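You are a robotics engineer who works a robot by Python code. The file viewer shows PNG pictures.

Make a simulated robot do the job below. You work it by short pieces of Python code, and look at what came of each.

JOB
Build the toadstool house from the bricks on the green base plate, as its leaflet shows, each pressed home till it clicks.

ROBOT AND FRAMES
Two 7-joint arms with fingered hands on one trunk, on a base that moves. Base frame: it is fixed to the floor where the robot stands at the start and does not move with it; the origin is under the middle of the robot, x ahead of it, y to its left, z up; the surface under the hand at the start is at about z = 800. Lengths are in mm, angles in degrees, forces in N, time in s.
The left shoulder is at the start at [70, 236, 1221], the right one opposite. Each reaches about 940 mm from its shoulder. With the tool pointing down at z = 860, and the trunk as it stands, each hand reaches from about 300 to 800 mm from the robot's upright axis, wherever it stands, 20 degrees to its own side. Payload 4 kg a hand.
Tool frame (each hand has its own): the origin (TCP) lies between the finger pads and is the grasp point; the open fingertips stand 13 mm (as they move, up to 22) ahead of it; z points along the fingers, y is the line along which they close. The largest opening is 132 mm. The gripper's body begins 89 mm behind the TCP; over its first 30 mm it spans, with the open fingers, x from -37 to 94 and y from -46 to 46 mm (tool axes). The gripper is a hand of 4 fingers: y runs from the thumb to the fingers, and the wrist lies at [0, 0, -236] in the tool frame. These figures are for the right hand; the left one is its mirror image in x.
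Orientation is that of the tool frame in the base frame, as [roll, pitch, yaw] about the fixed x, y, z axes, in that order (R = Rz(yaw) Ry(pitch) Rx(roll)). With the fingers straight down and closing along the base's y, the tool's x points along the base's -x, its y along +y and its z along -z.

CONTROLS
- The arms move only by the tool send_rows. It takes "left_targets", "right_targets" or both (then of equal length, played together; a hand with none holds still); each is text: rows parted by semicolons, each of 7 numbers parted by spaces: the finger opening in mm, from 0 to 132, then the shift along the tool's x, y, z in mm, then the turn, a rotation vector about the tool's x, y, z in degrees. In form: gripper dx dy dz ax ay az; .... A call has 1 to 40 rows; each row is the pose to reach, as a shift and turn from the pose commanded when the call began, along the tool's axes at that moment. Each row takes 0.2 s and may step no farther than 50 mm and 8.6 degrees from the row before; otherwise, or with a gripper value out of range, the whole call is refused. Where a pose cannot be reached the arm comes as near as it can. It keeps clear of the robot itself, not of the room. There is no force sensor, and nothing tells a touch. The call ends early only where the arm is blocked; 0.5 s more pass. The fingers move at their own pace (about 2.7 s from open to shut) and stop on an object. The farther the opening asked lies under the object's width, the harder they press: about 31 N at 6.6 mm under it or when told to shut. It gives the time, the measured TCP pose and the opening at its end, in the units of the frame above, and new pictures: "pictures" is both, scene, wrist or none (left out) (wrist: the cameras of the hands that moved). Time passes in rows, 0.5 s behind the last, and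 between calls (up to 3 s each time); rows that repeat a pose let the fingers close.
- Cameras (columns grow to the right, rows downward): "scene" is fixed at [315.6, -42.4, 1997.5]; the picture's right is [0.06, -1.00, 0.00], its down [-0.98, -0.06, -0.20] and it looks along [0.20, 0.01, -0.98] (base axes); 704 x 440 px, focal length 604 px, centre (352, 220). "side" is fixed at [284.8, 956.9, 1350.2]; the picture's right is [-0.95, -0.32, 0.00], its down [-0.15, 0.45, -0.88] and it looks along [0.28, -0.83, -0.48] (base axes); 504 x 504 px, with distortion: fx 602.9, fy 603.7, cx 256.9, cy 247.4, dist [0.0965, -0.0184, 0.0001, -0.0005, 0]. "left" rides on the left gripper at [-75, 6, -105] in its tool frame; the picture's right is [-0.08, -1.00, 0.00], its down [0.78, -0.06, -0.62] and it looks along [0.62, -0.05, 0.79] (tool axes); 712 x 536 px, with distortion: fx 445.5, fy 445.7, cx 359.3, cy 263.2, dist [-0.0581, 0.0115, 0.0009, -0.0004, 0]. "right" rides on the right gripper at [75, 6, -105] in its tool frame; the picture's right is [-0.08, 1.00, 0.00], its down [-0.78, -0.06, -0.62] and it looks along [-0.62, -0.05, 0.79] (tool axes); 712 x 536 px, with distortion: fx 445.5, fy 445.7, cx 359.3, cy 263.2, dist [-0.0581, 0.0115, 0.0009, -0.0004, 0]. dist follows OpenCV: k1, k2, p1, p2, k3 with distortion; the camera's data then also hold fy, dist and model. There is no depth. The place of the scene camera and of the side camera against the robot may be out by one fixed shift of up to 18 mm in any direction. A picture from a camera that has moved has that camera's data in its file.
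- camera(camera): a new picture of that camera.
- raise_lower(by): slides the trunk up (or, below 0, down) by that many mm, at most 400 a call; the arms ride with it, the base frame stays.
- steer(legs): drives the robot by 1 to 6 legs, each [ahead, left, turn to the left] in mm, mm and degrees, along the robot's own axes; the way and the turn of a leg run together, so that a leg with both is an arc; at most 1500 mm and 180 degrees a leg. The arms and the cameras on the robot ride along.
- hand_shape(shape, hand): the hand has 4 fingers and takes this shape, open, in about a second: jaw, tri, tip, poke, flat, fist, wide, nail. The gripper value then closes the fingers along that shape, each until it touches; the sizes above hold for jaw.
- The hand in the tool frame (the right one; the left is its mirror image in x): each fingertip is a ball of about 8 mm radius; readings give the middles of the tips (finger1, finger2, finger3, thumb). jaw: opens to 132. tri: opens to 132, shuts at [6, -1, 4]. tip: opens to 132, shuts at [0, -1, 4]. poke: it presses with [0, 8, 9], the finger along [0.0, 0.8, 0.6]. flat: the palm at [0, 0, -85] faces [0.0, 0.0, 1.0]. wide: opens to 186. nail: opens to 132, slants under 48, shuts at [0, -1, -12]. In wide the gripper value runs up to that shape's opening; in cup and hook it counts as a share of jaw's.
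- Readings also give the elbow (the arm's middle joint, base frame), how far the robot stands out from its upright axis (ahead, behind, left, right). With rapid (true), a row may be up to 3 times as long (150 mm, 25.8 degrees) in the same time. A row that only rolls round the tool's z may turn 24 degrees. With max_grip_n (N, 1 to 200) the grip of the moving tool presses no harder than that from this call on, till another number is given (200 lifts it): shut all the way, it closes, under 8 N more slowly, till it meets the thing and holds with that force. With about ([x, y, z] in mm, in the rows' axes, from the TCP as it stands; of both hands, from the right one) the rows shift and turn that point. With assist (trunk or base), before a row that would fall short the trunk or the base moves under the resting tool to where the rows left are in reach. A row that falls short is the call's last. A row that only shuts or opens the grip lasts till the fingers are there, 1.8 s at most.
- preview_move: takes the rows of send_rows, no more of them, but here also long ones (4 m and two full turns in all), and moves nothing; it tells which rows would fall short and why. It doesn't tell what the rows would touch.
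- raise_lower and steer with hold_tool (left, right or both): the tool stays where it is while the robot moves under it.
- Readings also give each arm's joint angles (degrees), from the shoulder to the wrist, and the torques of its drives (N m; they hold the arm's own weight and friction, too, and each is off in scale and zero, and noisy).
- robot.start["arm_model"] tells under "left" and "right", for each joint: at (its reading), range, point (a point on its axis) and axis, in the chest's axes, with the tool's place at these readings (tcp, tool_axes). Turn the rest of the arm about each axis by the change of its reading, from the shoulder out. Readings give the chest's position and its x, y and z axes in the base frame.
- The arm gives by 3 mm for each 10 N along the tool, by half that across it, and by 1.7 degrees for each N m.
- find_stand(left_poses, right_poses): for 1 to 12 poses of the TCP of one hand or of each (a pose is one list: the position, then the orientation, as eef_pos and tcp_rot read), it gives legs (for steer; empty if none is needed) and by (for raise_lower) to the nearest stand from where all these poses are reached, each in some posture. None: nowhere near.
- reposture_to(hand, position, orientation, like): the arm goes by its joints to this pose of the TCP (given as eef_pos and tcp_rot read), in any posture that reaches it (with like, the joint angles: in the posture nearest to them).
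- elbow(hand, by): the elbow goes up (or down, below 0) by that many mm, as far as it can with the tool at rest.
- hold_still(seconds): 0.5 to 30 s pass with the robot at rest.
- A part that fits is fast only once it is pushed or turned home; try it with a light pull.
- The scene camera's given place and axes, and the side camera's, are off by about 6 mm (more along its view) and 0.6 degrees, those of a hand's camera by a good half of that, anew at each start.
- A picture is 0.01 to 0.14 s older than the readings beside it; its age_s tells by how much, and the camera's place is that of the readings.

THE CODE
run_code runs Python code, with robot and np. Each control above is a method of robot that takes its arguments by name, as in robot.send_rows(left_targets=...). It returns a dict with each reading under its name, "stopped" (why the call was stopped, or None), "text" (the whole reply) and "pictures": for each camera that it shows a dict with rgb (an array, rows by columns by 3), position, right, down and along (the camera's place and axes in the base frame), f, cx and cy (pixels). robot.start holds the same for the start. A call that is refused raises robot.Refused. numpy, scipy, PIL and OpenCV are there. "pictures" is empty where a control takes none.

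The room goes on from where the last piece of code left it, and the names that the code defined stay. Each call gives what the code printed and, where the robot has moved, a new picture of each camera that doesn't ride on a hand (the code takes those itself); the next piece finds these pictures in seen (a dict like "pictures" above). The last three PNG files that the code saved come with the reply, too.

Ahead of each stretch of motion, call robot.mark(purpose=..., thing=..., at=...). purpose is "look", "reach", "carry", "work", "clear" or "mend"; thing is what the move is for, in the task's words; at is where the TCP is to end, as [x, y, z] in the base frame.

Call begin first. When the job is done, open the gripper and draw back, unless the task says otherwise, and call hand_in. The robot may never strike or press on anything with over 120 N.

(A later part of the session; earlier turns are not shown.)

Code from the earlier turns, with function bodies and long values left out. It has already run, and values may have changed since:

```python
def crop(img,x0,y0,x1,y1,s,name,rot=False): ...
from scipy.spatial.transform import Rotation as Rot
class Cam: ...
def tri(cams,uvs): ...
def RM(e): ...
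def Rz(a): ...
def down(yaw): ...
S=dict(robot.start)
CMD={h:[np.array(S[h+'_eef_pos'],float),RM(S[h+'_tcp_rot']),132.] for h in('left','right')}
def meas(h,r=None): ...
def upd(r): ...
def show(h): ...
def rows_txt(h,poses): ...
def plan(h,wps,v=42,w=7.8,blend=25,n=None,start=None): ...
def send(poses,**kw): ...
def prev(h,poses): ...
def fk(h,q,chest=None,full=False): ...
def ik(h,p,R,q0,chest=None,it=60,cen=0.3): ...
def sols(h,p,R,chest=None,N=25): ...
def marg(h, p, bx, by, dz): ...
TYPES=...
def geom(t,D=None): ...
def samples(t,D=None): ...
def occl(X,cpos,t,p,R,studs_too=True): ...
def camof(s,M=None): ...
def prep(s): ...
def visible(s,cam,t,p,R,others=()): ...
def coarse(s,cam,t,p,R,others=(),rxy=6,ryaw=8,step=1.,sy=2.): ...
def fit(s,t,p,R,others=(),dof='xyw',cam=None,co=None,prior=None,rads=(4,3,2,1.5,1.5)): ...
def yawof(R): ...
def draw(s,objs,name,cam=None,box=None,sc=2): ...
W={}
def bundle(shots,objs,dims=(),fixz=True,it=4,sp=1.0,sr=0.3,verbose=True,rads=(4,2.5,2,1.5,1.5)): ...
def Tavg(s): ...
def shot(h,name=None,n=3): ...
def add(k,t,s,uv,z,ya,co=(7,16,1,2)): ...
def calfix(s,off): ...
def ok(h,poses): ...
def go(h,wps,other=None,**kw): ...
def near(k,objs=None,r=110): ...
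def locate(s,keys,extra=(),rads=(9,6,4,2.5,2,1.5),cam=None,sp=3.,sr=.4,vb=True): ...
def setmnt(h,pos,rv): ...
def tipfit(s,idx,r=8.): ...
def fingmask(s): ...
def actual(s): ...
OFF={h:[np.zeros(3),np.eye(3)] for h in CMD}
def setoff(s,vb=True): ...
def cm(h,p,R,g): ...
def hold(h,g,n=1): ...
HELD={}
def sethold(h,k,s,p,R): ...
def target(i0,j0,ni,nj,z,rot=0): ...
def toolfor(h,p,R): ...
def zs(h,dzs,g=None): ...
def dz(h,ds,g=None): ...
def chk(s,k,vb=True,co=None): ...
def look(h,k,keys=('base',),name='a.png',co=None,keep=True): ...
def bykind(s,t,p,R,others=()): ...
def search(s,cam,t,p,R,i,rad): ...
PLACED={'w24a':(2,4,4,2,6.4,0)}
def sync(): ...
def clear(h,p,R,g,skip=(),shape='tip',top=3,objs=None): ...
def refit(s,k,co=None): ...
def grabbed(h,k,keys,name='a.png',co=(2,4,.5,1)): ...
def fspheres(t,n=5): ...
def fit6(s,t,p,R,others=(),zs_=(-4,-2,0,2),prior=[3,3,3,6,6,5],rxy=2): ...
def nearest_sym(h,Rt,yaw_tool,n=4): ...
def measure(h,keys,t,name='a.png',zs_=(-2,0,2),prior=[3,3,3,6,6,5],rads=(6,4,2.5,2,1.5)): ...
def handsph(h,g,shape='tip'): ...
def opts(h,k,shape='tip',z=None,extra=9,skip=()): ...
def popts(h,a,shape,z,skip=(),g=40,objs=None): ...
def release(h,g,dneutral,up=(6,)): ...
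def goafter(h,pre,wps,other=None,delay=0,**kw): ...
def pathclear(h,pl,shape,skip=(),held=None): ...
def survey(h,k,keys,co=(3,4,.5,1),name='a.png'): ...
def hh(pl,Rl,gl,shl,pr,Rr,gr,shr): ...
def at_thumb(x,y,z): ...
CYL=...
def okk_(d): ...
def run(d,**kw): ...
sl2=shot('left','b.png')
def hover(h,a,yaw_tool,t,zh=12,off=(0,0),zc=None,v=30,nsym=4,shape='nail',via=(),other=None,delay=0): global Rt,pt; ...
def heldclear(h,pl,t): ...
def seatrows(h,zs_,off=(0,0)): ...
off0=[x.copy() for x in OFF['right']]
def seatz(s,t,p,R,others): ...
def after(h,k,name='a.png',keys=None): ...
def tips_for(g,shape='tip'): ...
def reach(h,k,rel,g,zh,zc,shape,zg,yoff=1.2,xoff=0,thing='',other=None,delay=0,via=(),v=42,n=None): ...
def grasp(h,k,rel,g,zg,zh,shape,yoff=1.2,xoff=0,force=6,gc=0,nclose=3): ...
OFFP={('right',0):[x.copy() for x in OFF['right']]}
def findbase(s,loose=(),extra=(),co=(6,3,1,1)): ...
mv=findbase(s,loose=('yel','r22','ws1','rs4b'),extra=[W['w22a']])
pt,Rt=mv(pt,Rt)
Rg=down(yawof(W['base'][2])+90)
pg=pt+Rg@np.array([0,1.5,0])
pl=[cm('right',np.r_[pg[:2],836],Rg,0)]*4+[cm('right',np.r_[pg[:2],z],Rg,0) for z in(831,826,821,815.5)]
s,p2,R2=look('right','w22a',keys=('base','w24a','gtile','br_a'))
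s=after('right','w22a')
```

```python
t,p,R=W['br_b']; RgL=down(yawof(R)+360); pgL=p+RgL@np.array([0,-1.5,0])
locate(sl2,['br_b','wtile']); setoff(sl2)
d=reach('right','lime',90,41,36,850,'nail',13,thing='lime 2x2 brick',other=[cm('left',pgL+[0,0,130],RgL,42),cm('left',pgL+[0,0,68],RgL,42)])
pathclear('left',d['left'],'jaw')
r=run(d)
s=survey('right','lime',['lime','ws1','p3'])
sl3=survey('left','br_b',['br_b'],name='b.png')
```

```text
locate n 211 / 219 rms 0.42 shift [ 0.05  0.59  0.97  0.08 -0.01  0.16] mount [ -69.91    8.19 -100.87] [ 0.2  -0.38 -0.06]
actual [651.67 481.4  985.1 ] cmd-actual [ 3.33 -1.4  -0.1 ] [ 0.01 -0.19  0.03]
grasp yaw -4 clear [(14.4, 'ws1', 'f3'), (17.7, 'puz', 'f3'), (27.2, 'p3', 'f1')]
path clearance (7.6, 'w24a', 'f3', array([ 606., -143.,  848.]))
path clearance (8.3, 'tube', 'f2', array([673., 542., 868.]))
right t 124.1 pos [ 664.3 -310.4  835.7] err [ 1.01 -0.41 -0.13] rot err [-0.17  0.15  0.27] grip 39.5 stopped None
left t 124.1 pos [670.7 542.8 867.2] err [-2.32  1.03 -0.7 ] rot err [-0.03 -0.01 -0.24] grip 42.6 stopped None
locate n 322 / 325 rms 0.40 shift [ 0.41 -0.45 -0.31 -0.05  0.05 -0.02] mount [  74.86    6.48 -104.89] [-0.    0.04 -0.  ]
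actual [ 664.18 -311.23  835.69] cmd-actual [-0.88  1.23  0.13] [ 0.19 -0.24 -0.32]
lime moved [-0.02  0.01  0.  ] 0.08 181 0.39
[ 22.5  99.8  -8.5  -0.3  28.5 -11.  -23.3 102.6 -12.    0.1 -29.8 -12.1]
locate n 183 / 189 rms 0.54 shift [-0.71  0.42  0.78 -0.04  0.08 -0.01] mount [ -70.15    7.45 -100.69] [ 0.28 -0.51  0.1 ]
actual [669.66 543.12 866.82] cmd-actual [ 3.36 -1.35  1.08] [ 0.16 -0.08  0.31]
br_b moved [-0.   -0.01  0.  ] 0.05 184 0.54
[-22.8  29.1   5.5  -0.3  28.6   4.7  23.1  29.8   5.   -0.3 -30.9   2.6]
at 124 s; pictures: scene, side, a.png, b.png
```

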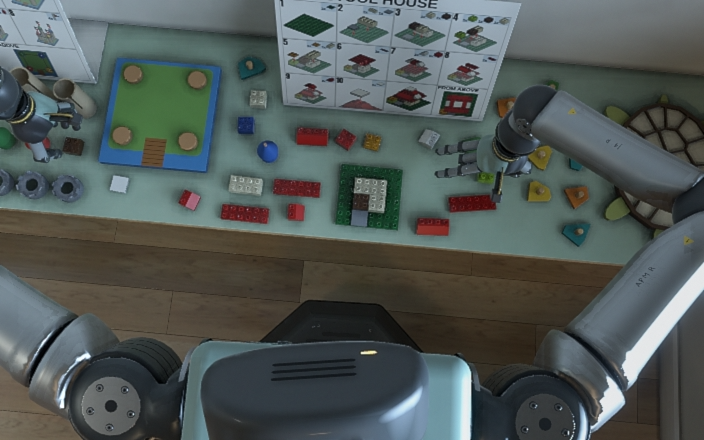

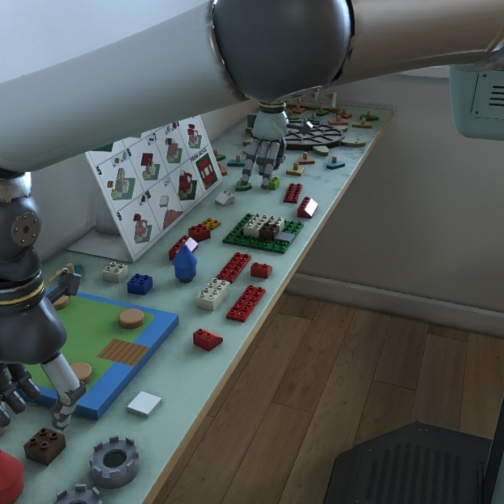

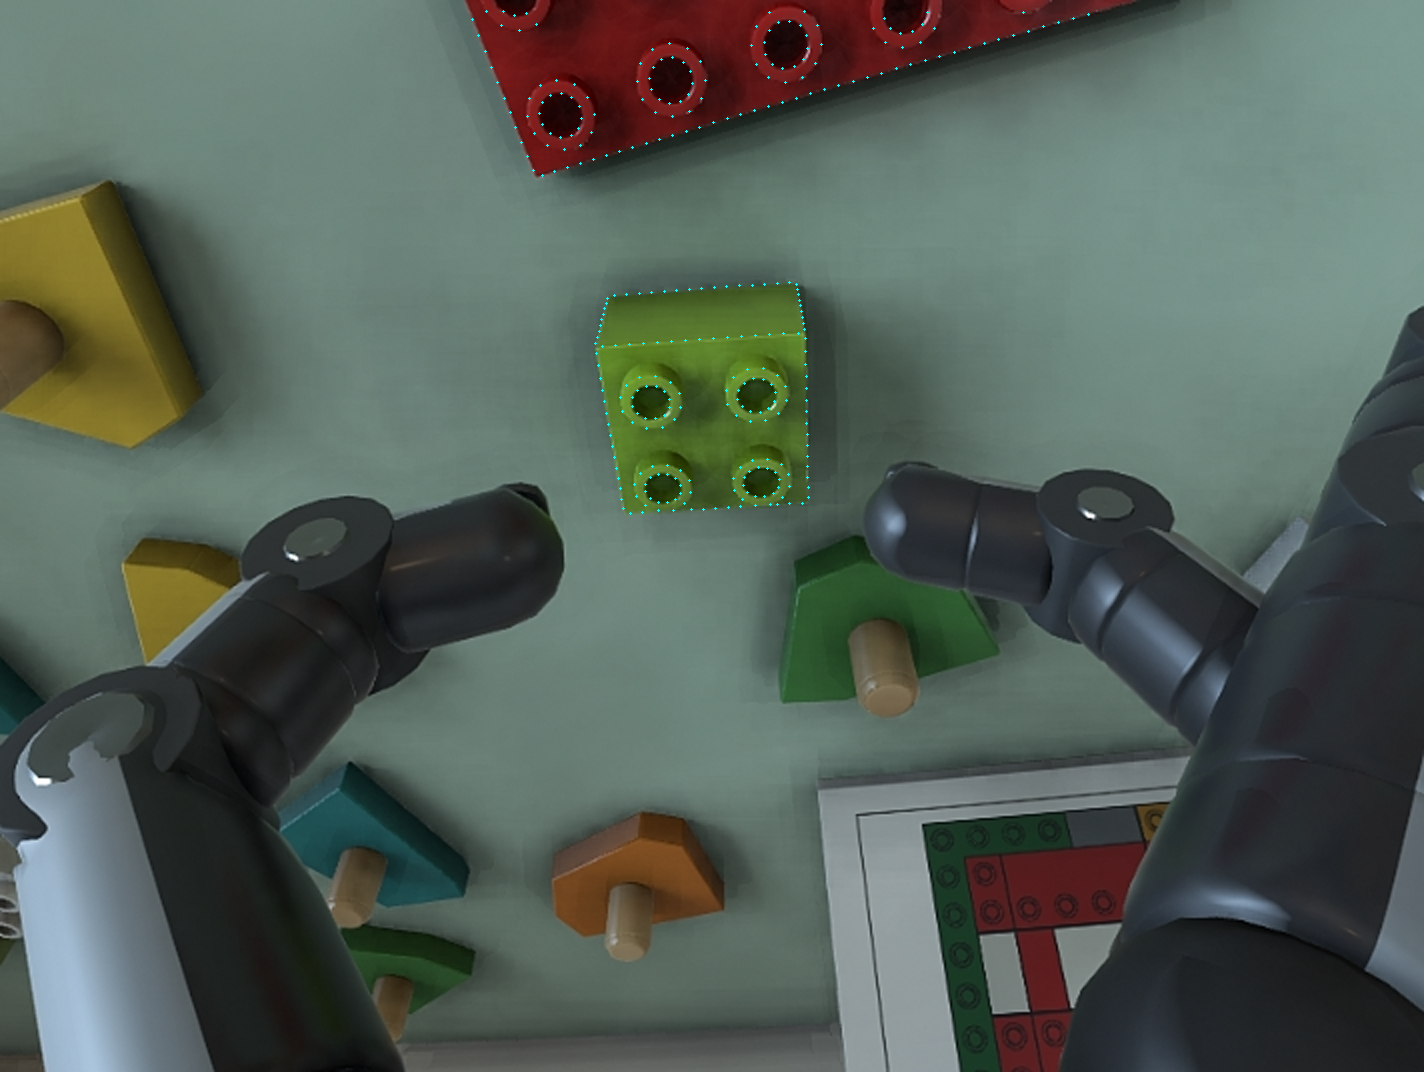

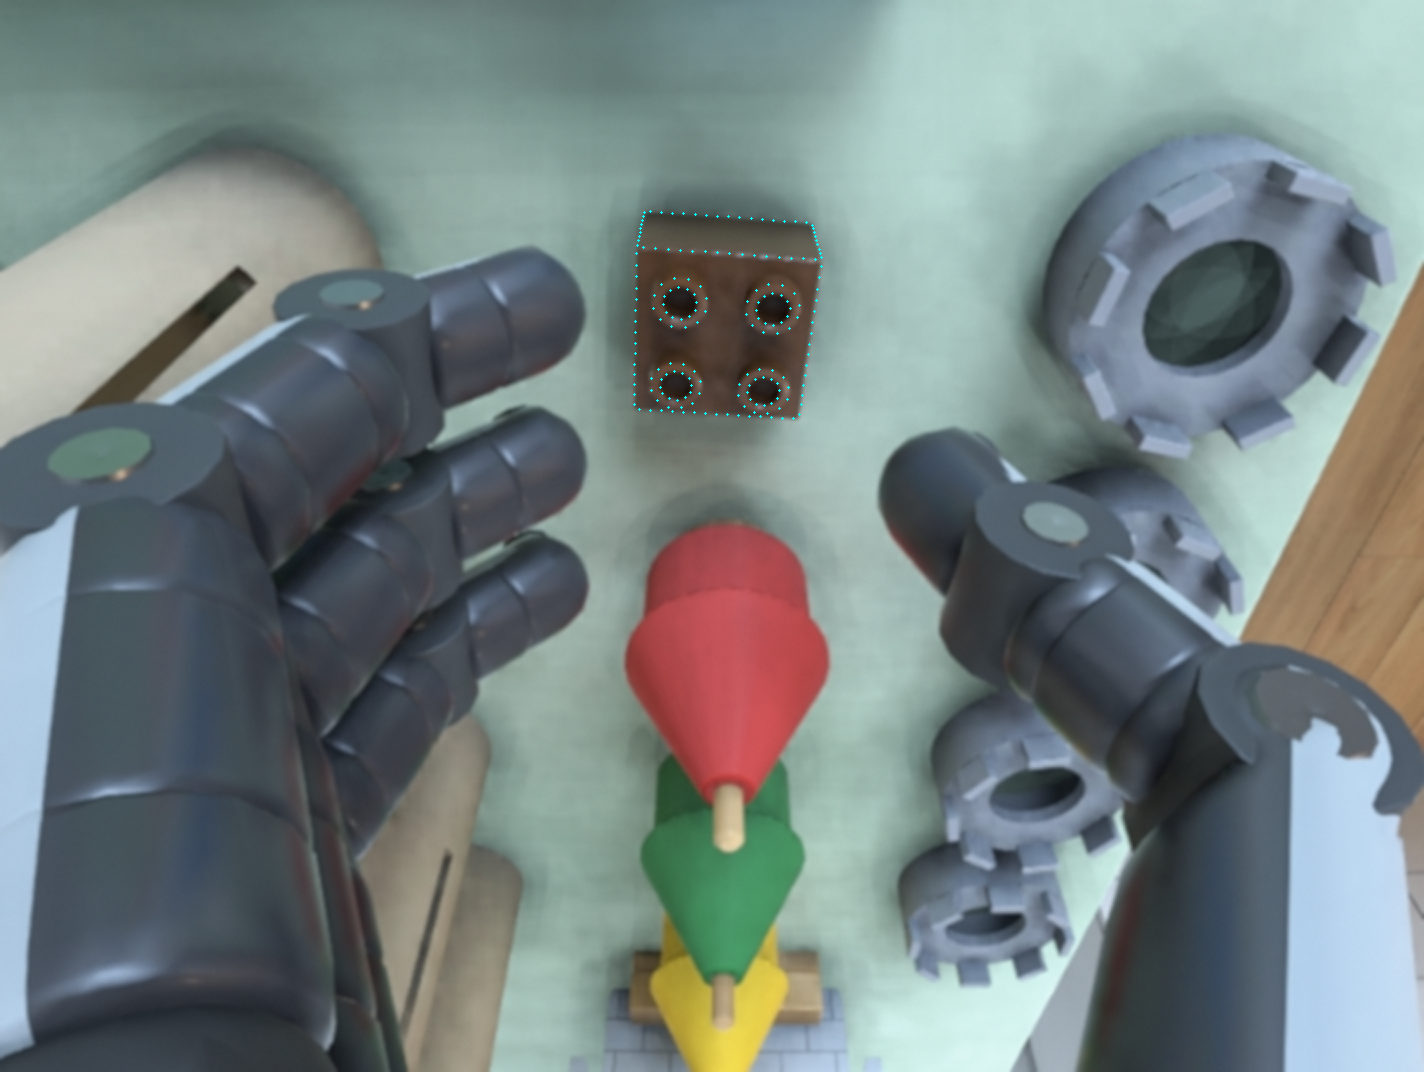

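```python
r=grasp('right','lime',90,41,13,36,'nail')
s=grabbed('right','lime',['ws1','p3'],name=None)
HELD['right'][1][2]=14.1
W.pop('lime'); OFF['right']=[np.array([-.7,.8,-.5]),Rot.from_rotvec([.1,-.1,-.1],degrees=True).as_matrix()]
robot.mark(purpose='carry',thing='lime 2x2 brick',at=[557,-25,821])
pl=hover('right',(0,0,2,2,6.4),87,'b22',zh=12,off=(-1,0),zc=858,via=[cm('right',[565,-180,860],down(45),0)])
r=run({'right':pl})
def measure(h,keys,t,name='a.png',zs_=(-2,0,2),prior=[3,3,3,6,6,5],rads=(6,4,2.5,2,1.5)):
    global pt,Rt
    s=shot(h); k,pb,Rb=HELD[h]; pa,Ra=s['T']; hb=[t,pa+Ra@pb,Ra@Rb]
    if keys is None: keys=['base']+list(PLACED)
    prep(s); c=camof(s); _,p0,R0=W['base']
    p,R=coarse(s,c,'base',p0,R0,[W[q] for q in PLACED]+[hb],5,2,1,1)
    if np.linalg.norm(p-p0)>1.5 or abs(yawof(R)-yawof(R0))>.9:
        mv=findbase(s,extra=[hb]); pt,Rt=mv(pt,Rt)
    locate(s,keys,extra=[hb],rads=rads); setoff(s); pa,Ra=actual(s)
    p2,R2,inf=fit6(s,t,pa+Ra@pb,Ra@Rb,others=[W[q] for q in keys if q!='base'],zs_=zs_,prior=prior)
    print('fit',inf['n'],'/',inf.get('N'),inf['rms']); sethold(h,k,s,p2,R2)
    _,pB,RB=W['base']; print('REL target',RB.T@(p2-pt),'rot',RB.T@Rot.from_matrix(R2@Rt.T).as_rotvec(degrees=True),'tips',s['tips'].ravel())
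    if name: draw(s,[W[q] for q in keys]+[[t,p2,R2]],name,cam=s['cam'])
    return s,p2,R2
s,p2,R2=measure('right',None,'b22')
```

```text
right t 127.0 pos [ 664.3 -310.3  814.2] err [ 1.02 -0.69  1.07] rot err [-0.12 -0.17  0.02] grip 24.1 stopped None
locate n 180 / 182 rms 0.45 shift [-0.79 -0.62 -0.18 -0.06  0.02 -0.02] mount [  76.04    6.22 -105.02] [ 0.01  0.02 -0.  ]
actual [ 663.18 -310.81  814.08] cmd-actual [ 0.1   1.2  -0.94] [ 0.19  0.09 -0.09]
lime [ 0.14 -1.06 -0.01] [-0.32 -0.33 -0.16] 158 0.38 tips [ 23.2  90.   -2.4  -0.2  19.1 -10.3 -22.7  88.5  -1.8   0.5 -23.6 -11.9]
in hand [-1.13 -2.21 14.09] tilt/yaw [  0.02  -0.32 -89.93]
hover [555.65 -25.33 832.51] [ 0.24  0.26 87.76]
path clearance (14.2, 'br_a', 'th', array([555., -25., 832.]))
held clearance (1.5, 'br_a', array([556., -25., 838.]))
right t 130.6 pos [556.8 -24.5 832.3] err [1.85 0.03 0.29] rot err [-0.18 -0.02 -0.06] grip 24.0 stopped None
locate n 838 / 885 rms 0.52 shift [ 0.44 -1.02  0.61 -0.12  0.13  0.08] mount [  76.3     6.42 -105.8 ] [-0.17  0.12 -0.1 ]
actual [556.51 -25.11 832.24] cmd-actual [-1.56  0.58 -0.23] [ 0.41 -0.06 -0.04]
fit 160 / 163 0.39
in hand [-1.31 -2.15 14.31] tilt/yaw [  0.28  -1.12 -90.13]
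REL target [-1.35  0.82 11.52] rot [ 0.85 -0.05 -0.26] tips [ 22.7  87.    0.9  -0.2  19.1 -10.3 -22.5  84.6   0.6   0.5 -23.6 -11.9]
at 131 s; pictures: scene, side, a.png
```

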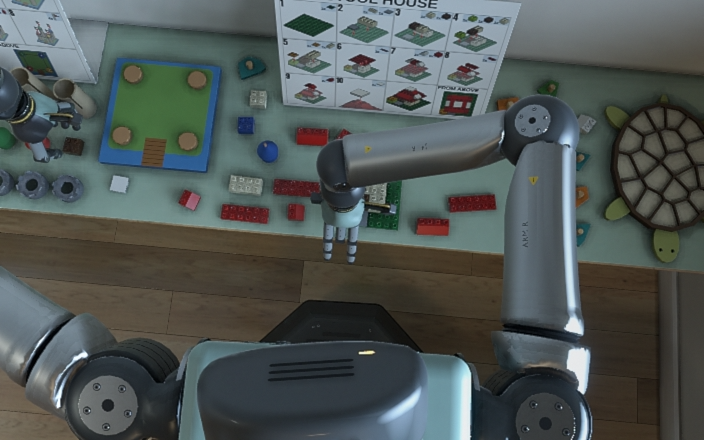

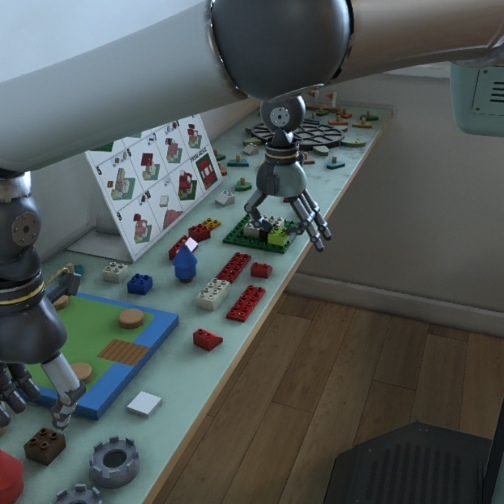

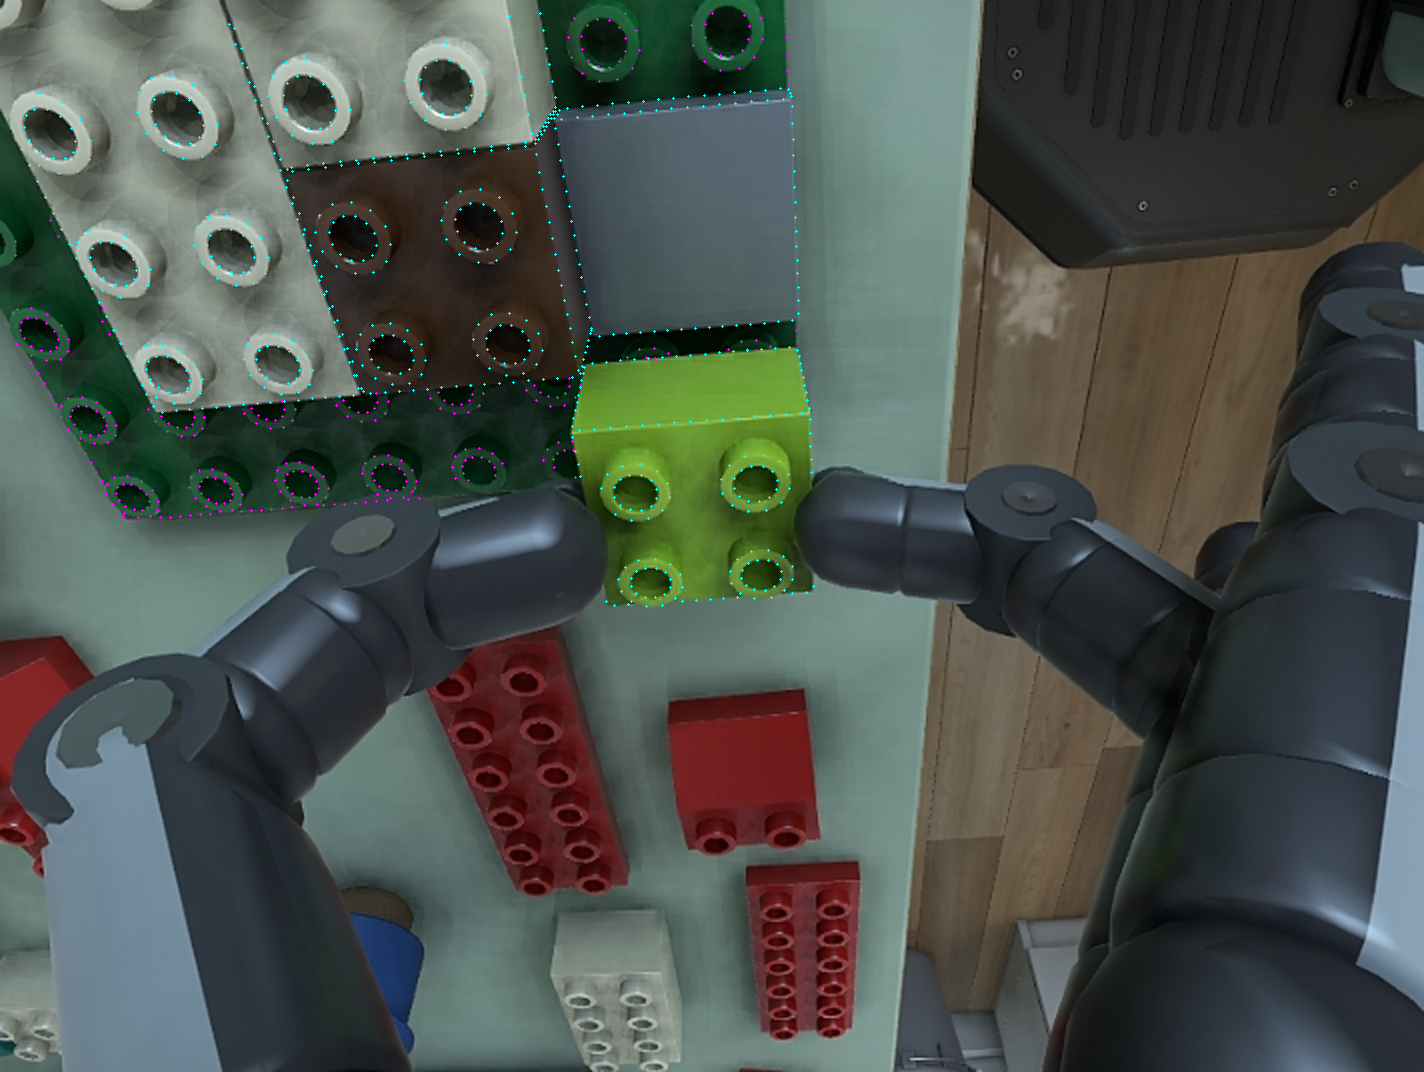

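```python
def seat(h,t,thing,off=(0,0),first=(9,6,4,1.5),press=(-4,-8,-12),zs_=(0,2,4),tol=.8,name='a.png'):
    global off0
    robot.mark(purpose='work',thing='press '+thing+' home',at=[float(v) for v in toolfor(h,pt,Rt)[0]])
    off0=[x.copy() for x in OFF[h]]
    run({h:seatrows(h,first,off)})
    s,p2,R2=measure(h,None,t,zs_=(0,1.5),name=name); e=W['base'][2].T@(p2-pt); print('force',round((off0[0][2]-OFF[h][0][2])/.3))
    if max(abs(e[0]),abs(e[1]))>tol or e[2]>4.7 or not press: print('NOT PRESSED'); return s,p2,R2
    OFF[h]=[x.copy() for x in off0]
    send({h:dz(h,press)})
    s,p2,R2=measure(h,None,t,zs_=zs_,name=name); print('force',round((off0[0][2]-OFF[h][0][2])/.3))
    seatz(s,t,pt,Rt,[W[q] for q in PLACED]); return s,p2,R2
OFFP[('right',90)]=[x.copy() for x in OFF['right']]
s,p2,R2=seat('right','b22','lime 2x2 brick',off=(-.25,0))
```

```text
right t 131.7 pos [556.3 -26.5 823.3] err [ 1.99 -0.87  1.28] rot err [-0.23 -0.07  0.07] grip 24.0 stopped None
locate n 752 / 802 rms 0.54 shift [ 0.02  0.1  -0.28 -0.08  0.09 -0.22] mount [  75.2     6.88 -104.92] [-0.14  0.07  0.2 ]
actual [555.86 -26.15 823.54] cmd-actual [-1.55  0.52 -1.52] [ 0.31 -0.02  0.1 ]
fit 146 / 149 0.36
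in hand [-1.3  -2.1  14.14] tilt/yaw [  0.14  -1.42 -90.02]
REL target [-0.31 -0.05  2.97] rot [ 0.34 -0.04 -0.02] tips [ 22.7  87.    0.9  -0.2  19.1 -10.3 -22.5  84.6   0.6  -0.4 -23.6 -12.8]
force 4
right t 132.6 pos [556.8 -24.8 817.7] err [2.49 0.83 7.68] rot err [-0.13 -0.17  0.17] grip 27.9 stopped None
locate n 706 / 744 rms 0.54 shift [ 0.46 -0.83 -0.04 -0.05  0.14 -0.24] mount [  76.11    6.41 -105.17] [-0.19  0.05  0.22]
actual [556.57 -26.09 817.59] cmd-actual [-2.26  0.46 -7.57] [0.18 0.06 0.07]
fit 146 / 147 0.35
in hand [-1.19 -1.38 11.51] tilt/yaw [  0.36  -1.04 -90.08]
REL target [-0.34 -0.   -0.34] rot [ 0.04  0.31 -0.06] tips [ 22.7  87.    0.9   0.1  19.5 -12.4 -22.5  84.6   0.6  -0.4 -25.  -14.1]
force 24
z: dz -0.08 tilt [0. 0.] rms 0.38 n 145 | zuv: dz -0.08 tilt [ 0.09 -0.  ] rms 0.37 n 145
at 133 s; pictures: scene, side, a.png
```

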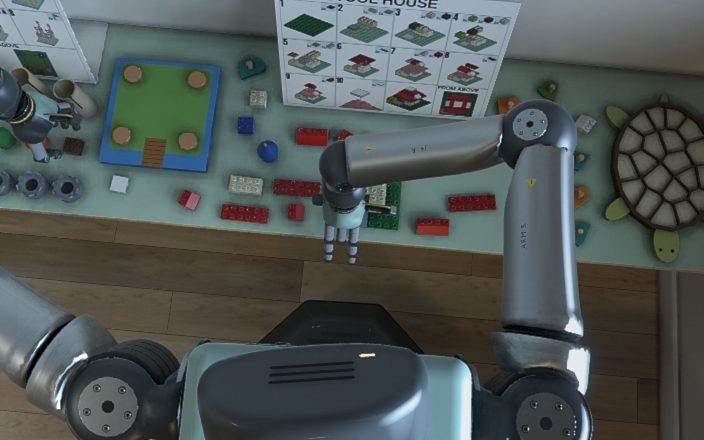

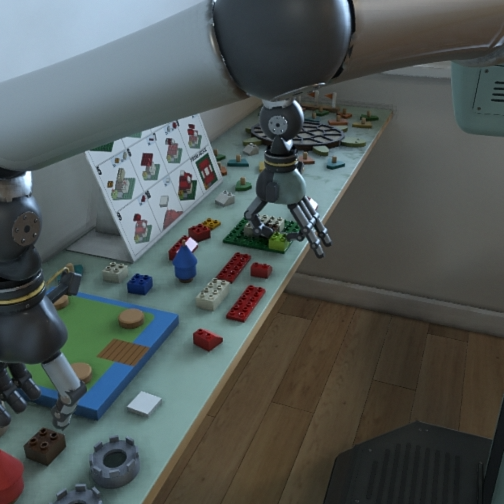

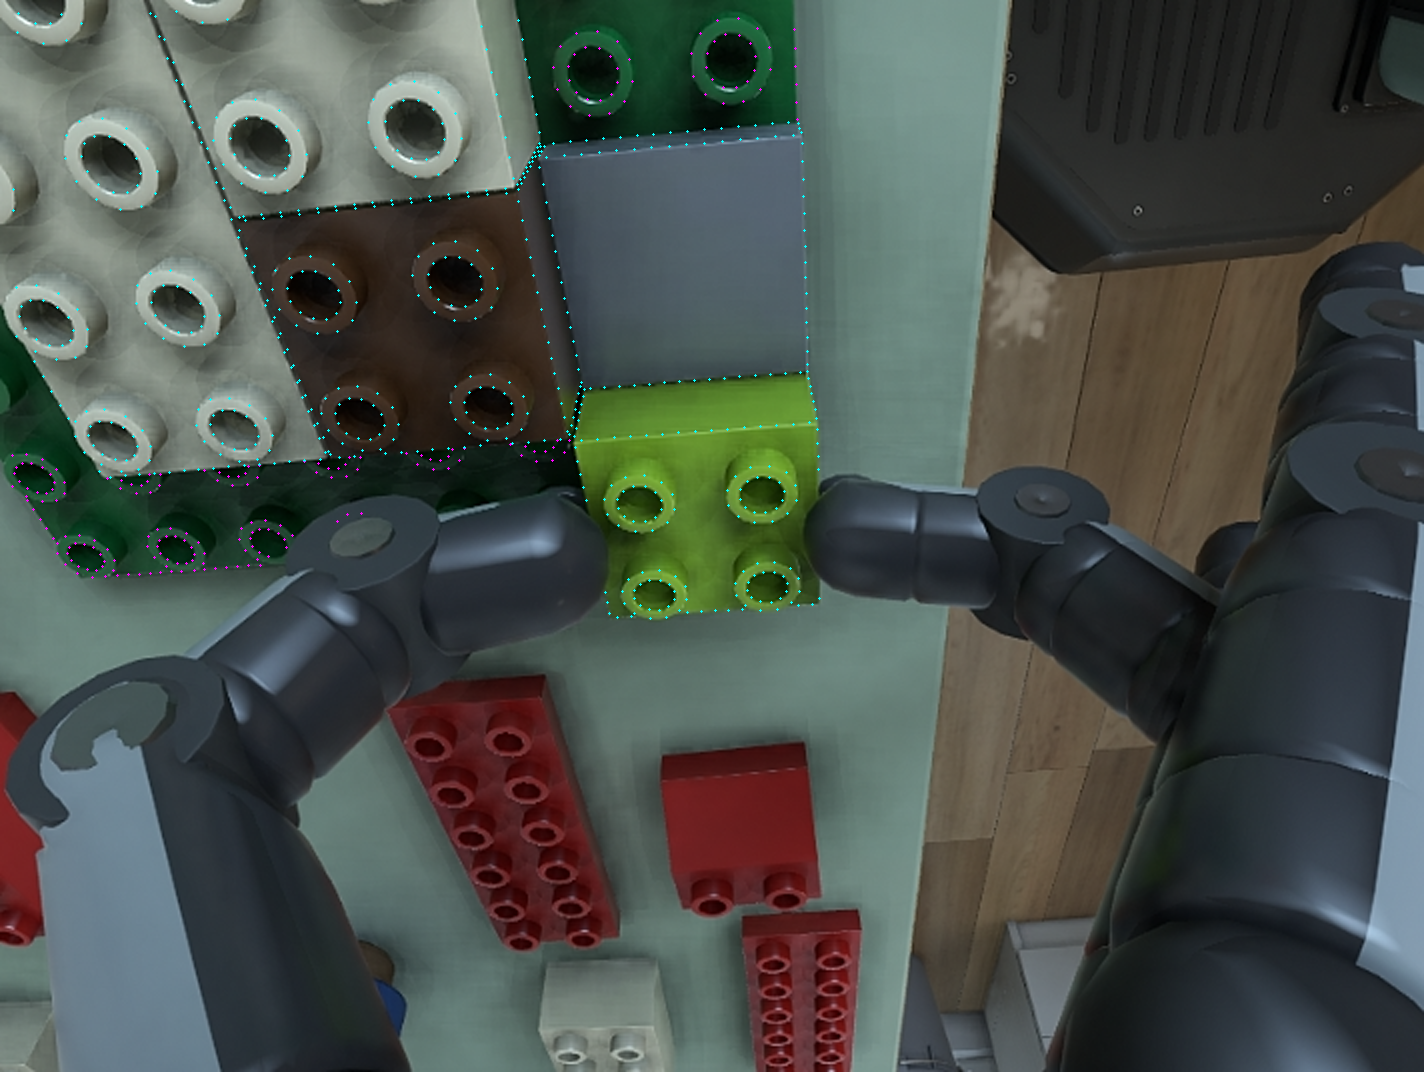

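```python
def letgo(h,k,t,a,g,thing,extra=2.5,up=(5,20),name='a.png'):
    W[k]=[t,pt.copy(),Rt.copy()]; PLACED[k]=a; sync()
    dn=off0[h=='x'][2]-OFF[h][0][2]+extra if False else off0[0][2]-OFF[h][0][2]+extra
    OFF[h]=[x.copy() for x in off0]
    robot.mark(purpose='clear',thing=thing,at=[float(v) for v in CMD[h][0]-OFF[h][0]+[0,0,dn+up[-1]]])
    send({h:release(h,g,dn,up=up)})
    return after(h,k,name=name)
def after(h,k,name='a.png',keys=None):
    s=shot(h); keys=keys or ['base']+[q for q in PLACED if q!=k]
    prep(s); _,p0,R0=W['base']; p,R=coarse(s,camof(s),'base',p0,R0,[W[q] for q in PLACED],5,2,1,1)
    if np.linalg.norm(p-p0)>1.5 or abs(yawof(R)-yawof(R0))>.9: findbase(s)
    locate(s,keys,extra=[W[k]],rads=(6,4,2.5,2,1.5)); setoff(s); seatz(s,*W[k],near(k)); print(s['tips'].ravel())
    if name: draw(s,[W[q] for q in keys+[k]],name,cam=s['cam'])
    return s
s=letgo('right','lime','b22',(0,0,2,2,6.4,0),41,'lime 2x2 brick')
```

```text
right t 135.0 pos [556.2 -24.8 841. ] err [1.89 0.83 1.14] rot err [-0.23  0.03  0.07] grip 40.5 stopped None
base moved [-0.25  1.93  0.  ] 0.16 377 0.61
locate n 897 / 932 rms 0.54 shift [ 0.25  0.5  -0.42 -0.08  0.   -0.04] mount [  74.79    6.66 -104.78] [-0.05  0.07  0.02]
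actual [555.49 -23.96 839.98] cmd-actual [-1.18 -1.67 -0.12] [ 0.29  0.   -0.09]
z: dz -0.14 tilt [0. 0.] rms 0.35 n 162 | zuv: dz -0.14 tilt [ 0.01 -0.02] rms 0.38 n 162
[ 23.1 101.8 -11.7  -0.9  28.  -11.2 -22.8  97.4  -7.4   0.8 -29.8 -12.9]
at 135 s; pictures: scene, side, a.png
```

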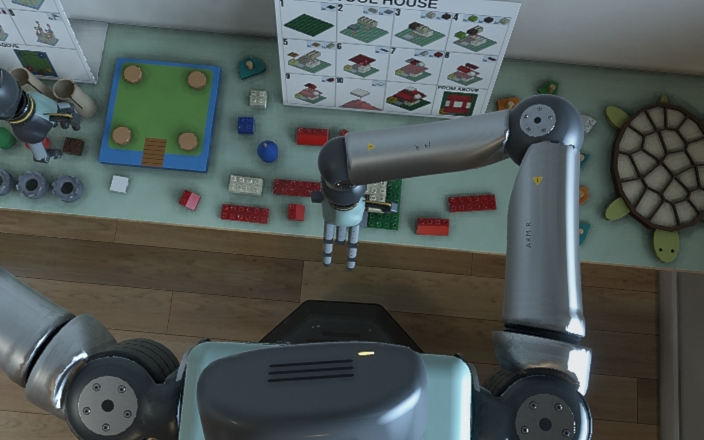

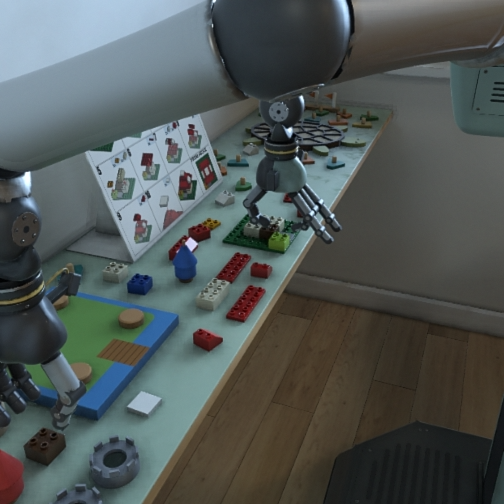

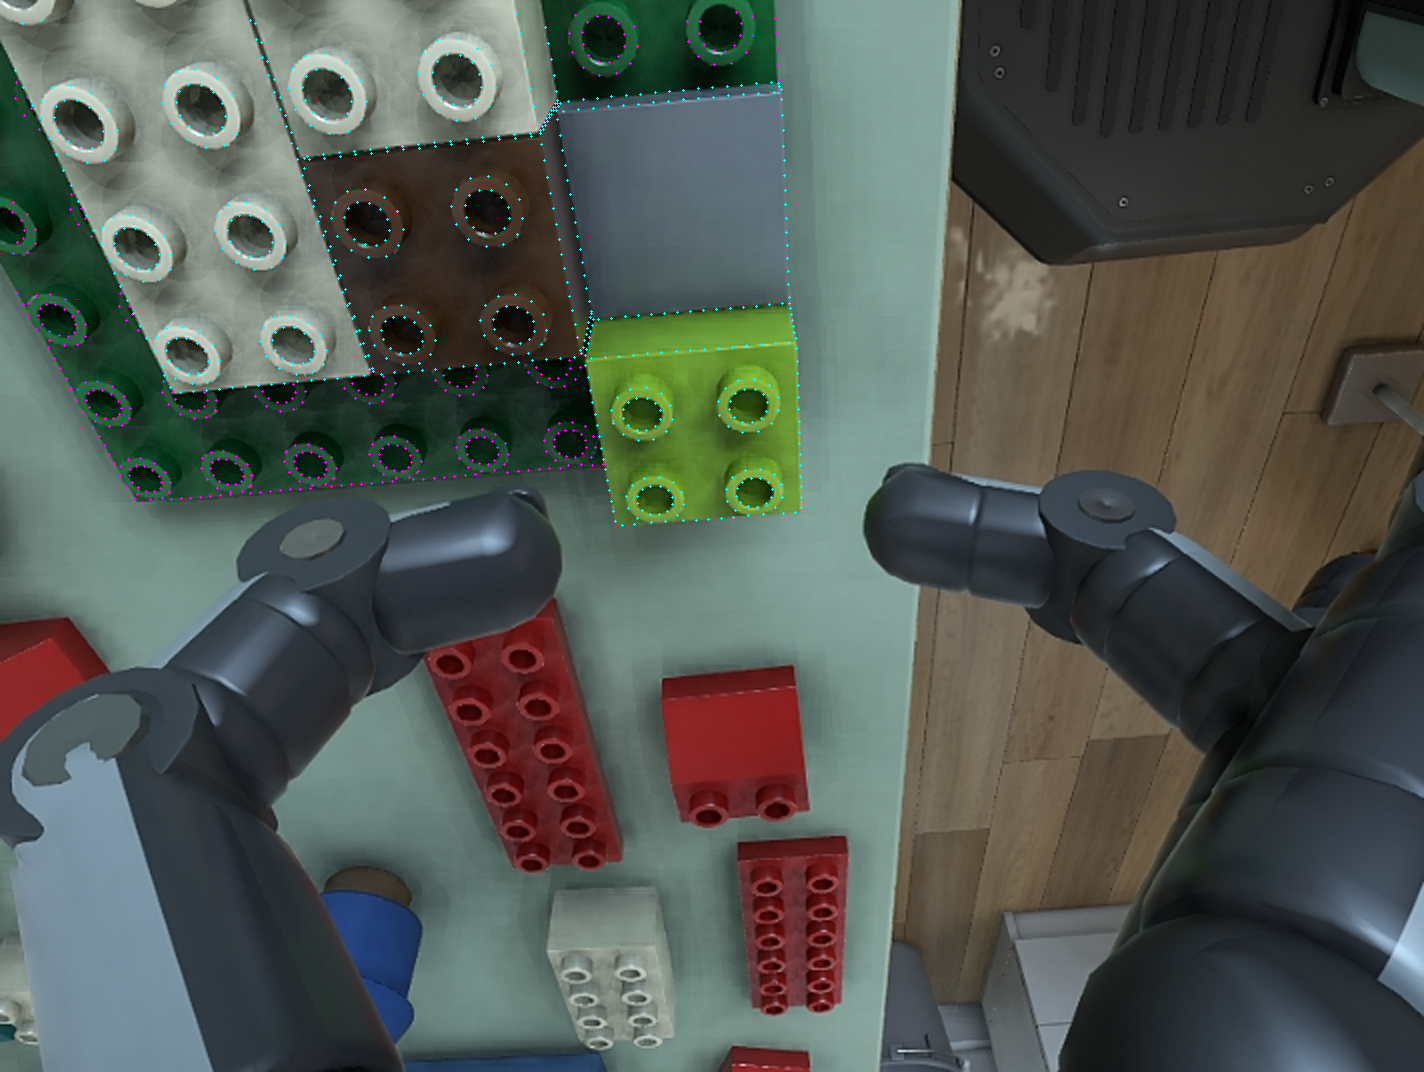

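```python
import inspect
from PIL import Image
print(TYPES)
r=robot.camera(camera='scene'); Image.fromarray(r['pictures']['scene']['rgb']).resize((1408,880),Image.LANCZOS).save('sc.png')
r=robot.camera(camera='side'); Image.fromarray(r['pictures']['side']['rgb']).resize((1008,1008),Image.LANCZOS).save('sd.png')
r=robot.camera(camera='left'); Image.fromarray(r['pictures']['left']['rgb']).save('l.png')
for k,v in W.items(): print(k,v[0],v[1].round(1),round(yawof(v[2]),1))
```

```text
{'base': (8, 8, 'hb', 1, 0), 'b24': (4, 2, 'H', 1, 0), 'b22': (2, 2, 'H', 1, 0), 'p22': (2, 2, 'h', 1, 0), 'p26': (6, 2, 'h', 1, 0), 't22': (2, 2, 'h', 0, 0), 's22': (2, 2, 'H', 1, 1), 's24': (4, 2, 'H', 1, 1)}
base base [603.7 -73.1 800. ] -92.0
yel p22 [721. -75. 800.] -101.1
p3 p26 [ 602.9 -286.4  800. ] -82.7
rs4b s24 [ 547.9 -206.4  800. ] -88.5
ws1 s22 [ 734.7 -192.   800. ] 151.2
r22 b22 [721.  -19.6 800. ] -120.6
p1 p26 [612.8  74.2 800. ] -91.4
rs2a s22 [560.8  71.1 800. ] 0.8
p2 p26 [551.9 177.4 800. ] -92.6
rs4a s24 [723.1  50.3 800. ] -89.7
w24b b24 [610.3 178.8 800. ] -94.0
w22b b22 [798.4 169.8 800. ] -87.6
br_b b22 [671.2 543.  800. ] -95.4
wtile t22 [598.5 439.6 800. ] -96.6
rs2b s22 [572.7 290.5 800. ] -19.3
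ws2 s22 [ 787.8 -516.7  800. ] 145.6
blue b22 [739.  190.7 800. ] -86.1
w24a b24 [619.7 -73.7 806.4] -92.0
gtile t22 [556.3 -55.5 806.4] -92.0
br_a b22 [588.3 -56.6 806.4] -92.0
w22a b22 [587.1 -88.6 806.4] -92.0
lime b22 [557.4 -23.5 806.4] -92.0
at 135 s; pictures: sc.png, sd.png, l.png
```

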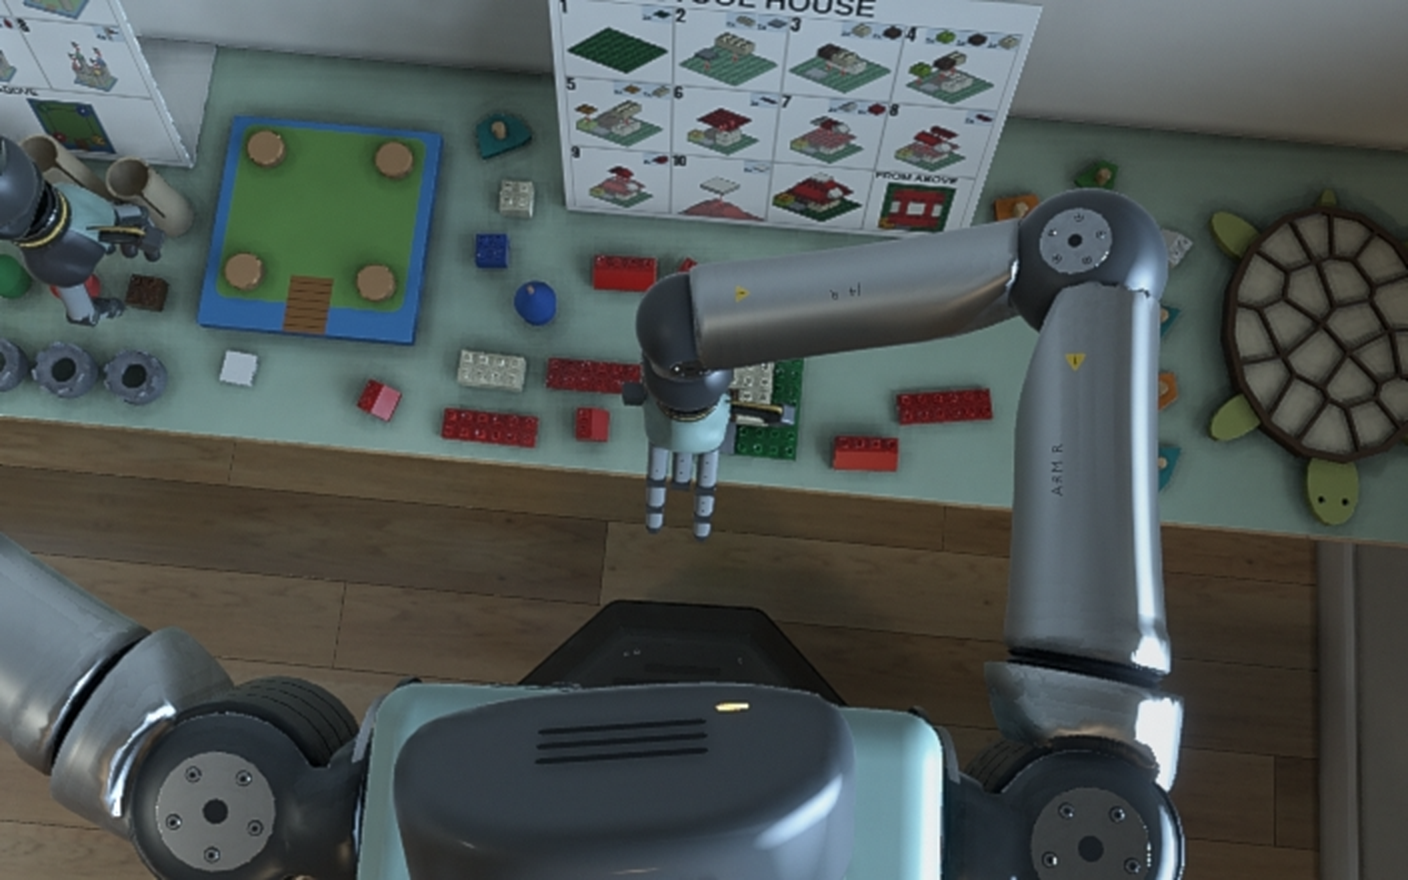

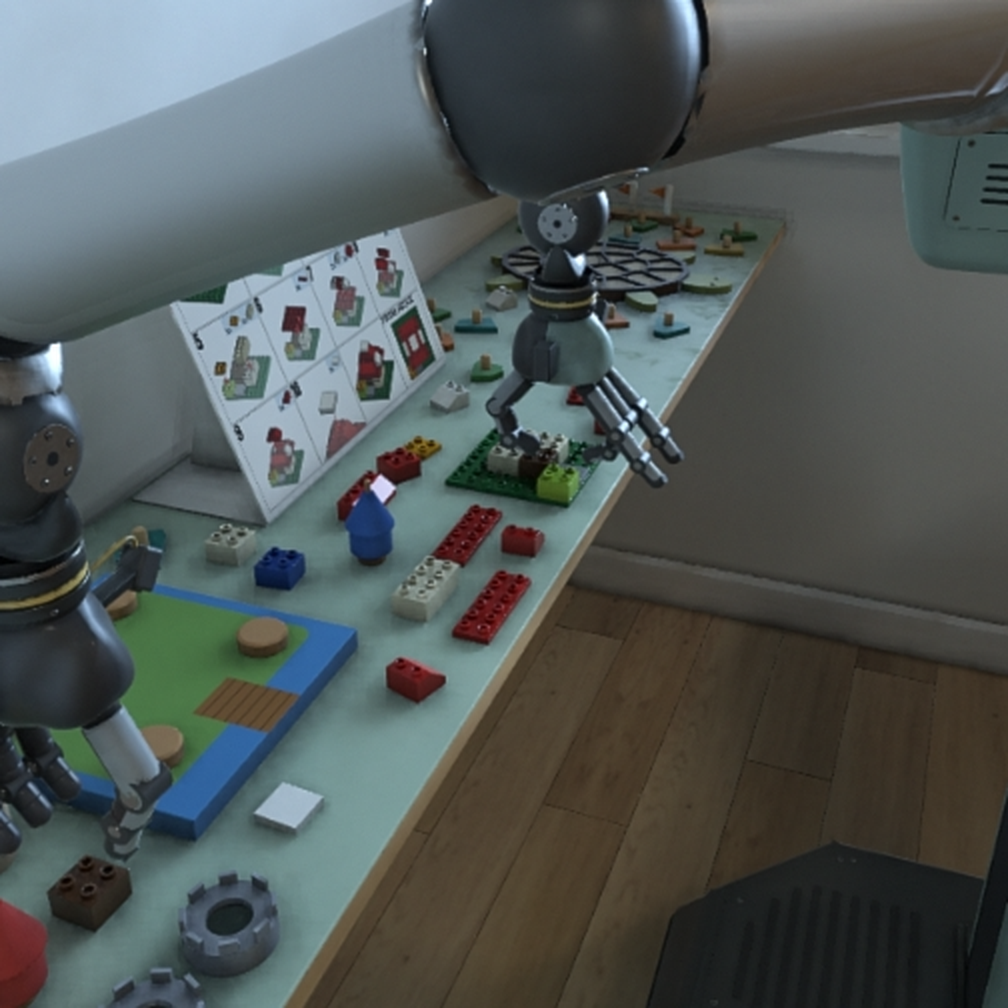

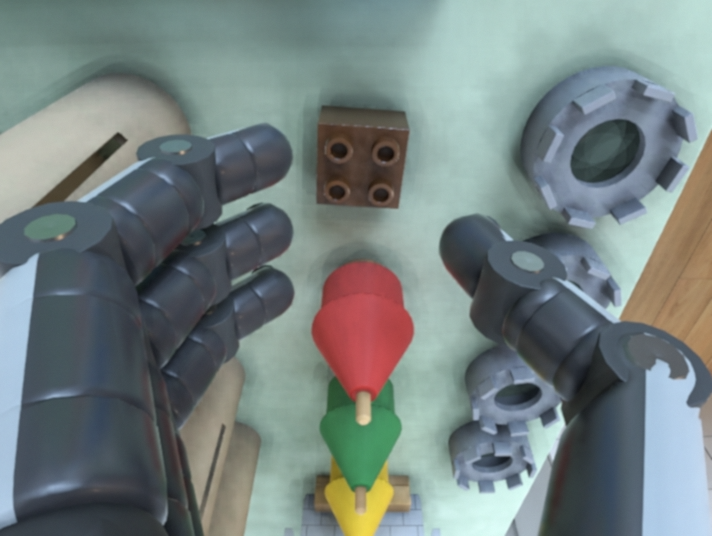

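```python
for sh in('tip','nail','jaw'):
    for g in(0,20,32,41): print(sh,g,np.round(tips_for(g,sh),1).tolist())
print(CYL)
print({k:S[k] for k in S if 'finger' in k or 'thumb' in k or 'joint' in k})
opts('right','yel','nail')
```

```text
tip 0 [[23.0, 92.0, -3.0], [0.0, 8.3, 5.0], [-23.0, 92.0, -3.0], [0.0, -9.6, 4.0], [23.0, 103.0, -12.0], [-23.0, 103.0, -12.0]]
tip 20 [[23.0, 92.0, -3.0], [0.0, 18.3, 5.0], [-23.0, 92.0, -3.0], [0.0, -19.6, 4.0], [23.0, 103.0, -12.0], [-23.0, 103.0, -12.0]]
tip 32 [[23.0, 92.0, -3.0], [0.0, 24.3, 5.0], [-23.0, 92.0, -3.0], [0.0, -25.6, 4.0], [23.0, 103.0, -12.0], [-23.0, 103.0, -12.0]]
tip 41 [[23.0, 92.0, -3.0], [0.0, 28.8, 5.0], [-23.0, 92.0, -3.0], [0.0, -30.1, 4.0], [23.0, 103.0, -12.0], [-23.0, 103.0, -12.0]]
nail 0 [[23.0, 79.0, 3.0], [0.0, 8.3, -11.5], [-23.0, 79.0, 3.0], [0.0, -9.6, -11.5], [23.0, 103.0, -12.0], [-23.0, 103.0, -12.0]]
nail 20 [[23.0, 79.0, 3.0], [0.0, 18.3, -11.5], [-23.0, 79.0, 3.0], [0.0, -19.6, -11.5], [23.0, 103.0, -12.0], [-23.0, 103.0, -12.0]]
nail 32 [[23.0, 79.0, 3.0], [0.0, 24.3, -11.5], [-23.0, 79.0, 3.0], [0.0, -25.6, -11.5], [23.0, 103.0, -12.0], [-23.0, 103.0, -12.0]]
nail 41 [[23.0, 79.0, 3.0], [0.0, 28.8, -11.5], [-23.0, 79.0, 3.0], [0.0, -30.1, -11.5], [23.0, 103.0, -12.0], [-23.0, 103.0, -12.0]]
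jaw 0 [[23.0, 8.3, 5.0], [0.0, 8.3, 5.0], [-23.0, 8.3, 5.0], [0.0, -8.8, 4.0]]
jaw 20 [[23.0, 18.3, 5.0], [0.0, 18.3, 5.0], [-23.0, 18.3, 5.0], [0.0, -18.8, 4.0]]
jaw 32 [[23.0, 24.3, 5.0], [0.0, 24.3, 5.0], [-23.0, 24.3, 5.0], [0.0, -24.8, 4.0]]
jaw 41 [[23.0, 28.8, 5.0], [0.0, 28.8, 5.0], [-23.0, 28.8, 5.0], [0.0, -29.3, 4.0]]
[('puz', np.float64(723.9198240163927), np.float64(-284.2348795793185), 27, 813), ('knob', np.float64(723.9198240163927), np.float64(-284.2348795793185), 8, 832), ('puz', np.float64(811.8202356099473), np.float64(-355.74525234601055), 27, 813), ('knob', np.float64(811.8202356099473), np.float64(-355.74525234601055), 8, 832), ('puz', np.float64(855.3019667227753), np.float64(-441.8722943071043), 27, 813), ('knob', np.float64(855.3019667227753), np.float64(-441.8722943071043), 8, 832), ('puz', np.float64(785.2596802667124), np.float64(-425.10749618574306), 27, 813), ('knob', np.float64(785.2596802667124), np.float64(-425.10749618574306), 8, 832), ('puz', np.float64(706.5232355733676), np.float64(-419.06428524674726), 27, 813), ('knob', np.float64(706.5232355733676), np.float64(-419.06428524674726), 8, 832), ('puz', np.float64(707.4316305779292), np.float64(-501.72506018544476), 27, 813), ('knob', np.float64(707.4316305779292), np.float64(-501.72506018544476), 8, 832), ('puz', np.float64(634.3266830141465), np.float64(-421.320758047021), 27, 813), ('knob', np.float64(634.3266830141465), np.float64(-421.320758047021), 8, 832), ('puz', np.float64(628.5496862926698), np.float64(-496.8906062659436), 27, 813), ('knob', np.float64(628.5496862926698), np.float64(-496.8906062659436), 8, 832), ('puz', np.float64(551.519954245749), np.float64(-492.16966925828496), 27, 813), ('knob', np.float64(551.519954245749), np.float64(-492.16966925828496), 8, 832), ('puz',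 np.float64(864.5955349704059), np.float64(190.20260556562621), 27, 813), ('knob', np.float64(864.5955349704059), np.float64(190.20260556562621), 8, 832), ('turtle', np.float64(704.9006268633648), np.float64(-688.9335879627629), 125, 825), ('foot', np.float64(806.2116067962384), np.float64(-586.5963813810315), 25, 813), ('foot', np.float64(609.8620989000774), np.float64(-582.3401922636194), 25, 813), ('redtower', 673, 611, 21.5, 842), ('redtower', 673, 611, 13, 858), ('redtower', 673, 611, 6, 879), ('tower', 679, 135.5, 21.5, 842), ('tower', 679, 135.5, 13, 858), ('tower', 679, 135.5, 6, 879), ('grey', 581, 539, 29, 830), ('grey', 584, 612, 29, 830), ('tube', 760, 533, 21.5, 905), ('tube', 763, 608, 21.5, 938), ('peg', 698, 440, 19, 827), ('peg', 832, 435, 19, 827), ('peg', 693, 302, 19, 827), ('peg', 828, 299, 19, 827)]
{'left_fingertips': [[-22.8, 29.1, 5.5], [-0.3, 28.6, 4.7], [23.1, 29.8, 5.0], [-0.3, -30.9, 2.6]], 'left_joint angles': [100.6, 65.2, -125.6, 72.7, -65.9, 11.8, 92.9], 'left_joint torques': [16.5, -3.73, 8.64, -2.92, 0.33, -0.06, -0.32], 'right_fingertips': [[23.1, 101.8, -11.7], [-0.9, 28.0, -11.2], [-22.8, 97.4, -7.4], [0.8, -29.8, -12.9]], 'right_joint angles': [92.2, 7.4, -114.9, 107.5, -65.6, -4.4, 10.6], 'right_joint torques': [19.76, -0.13, 7.75, 0.31, -0.02, 0.33, 0.15], "right joints allow a turn about the tool's z of": [160.0, -200.0], "left joints allow a turn about the tool's z of": [270.0, -80.0]}
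yel right nail rel 0 yaw 259 [(-11.2, 'leaflet', 'f1'), (1.1, 'base', 'th'), (17.5, 'w24a', 'th')]
yel right nail rel 90 yaw -11 [(-11.0, 'r22', 'f1'), (-8.8, 'rs4a', 'f1'), (20.9, 'leaflet', 'f3')]
yel right nail rel 180 yaw 79 [(-11.0, 'w24a', 'f1'), (-10.6, 'base', 'f1'), (4.2, 'w22a', 'f1')]
yel right nail rel 270 yaw 169 [(-10.7, 'r22', 'th'), (-8.3, 'ws1', 'f1'), (7.7, 'leaflet', 'body')]
at 135 s; pictures: none, as the robot has not moved
```

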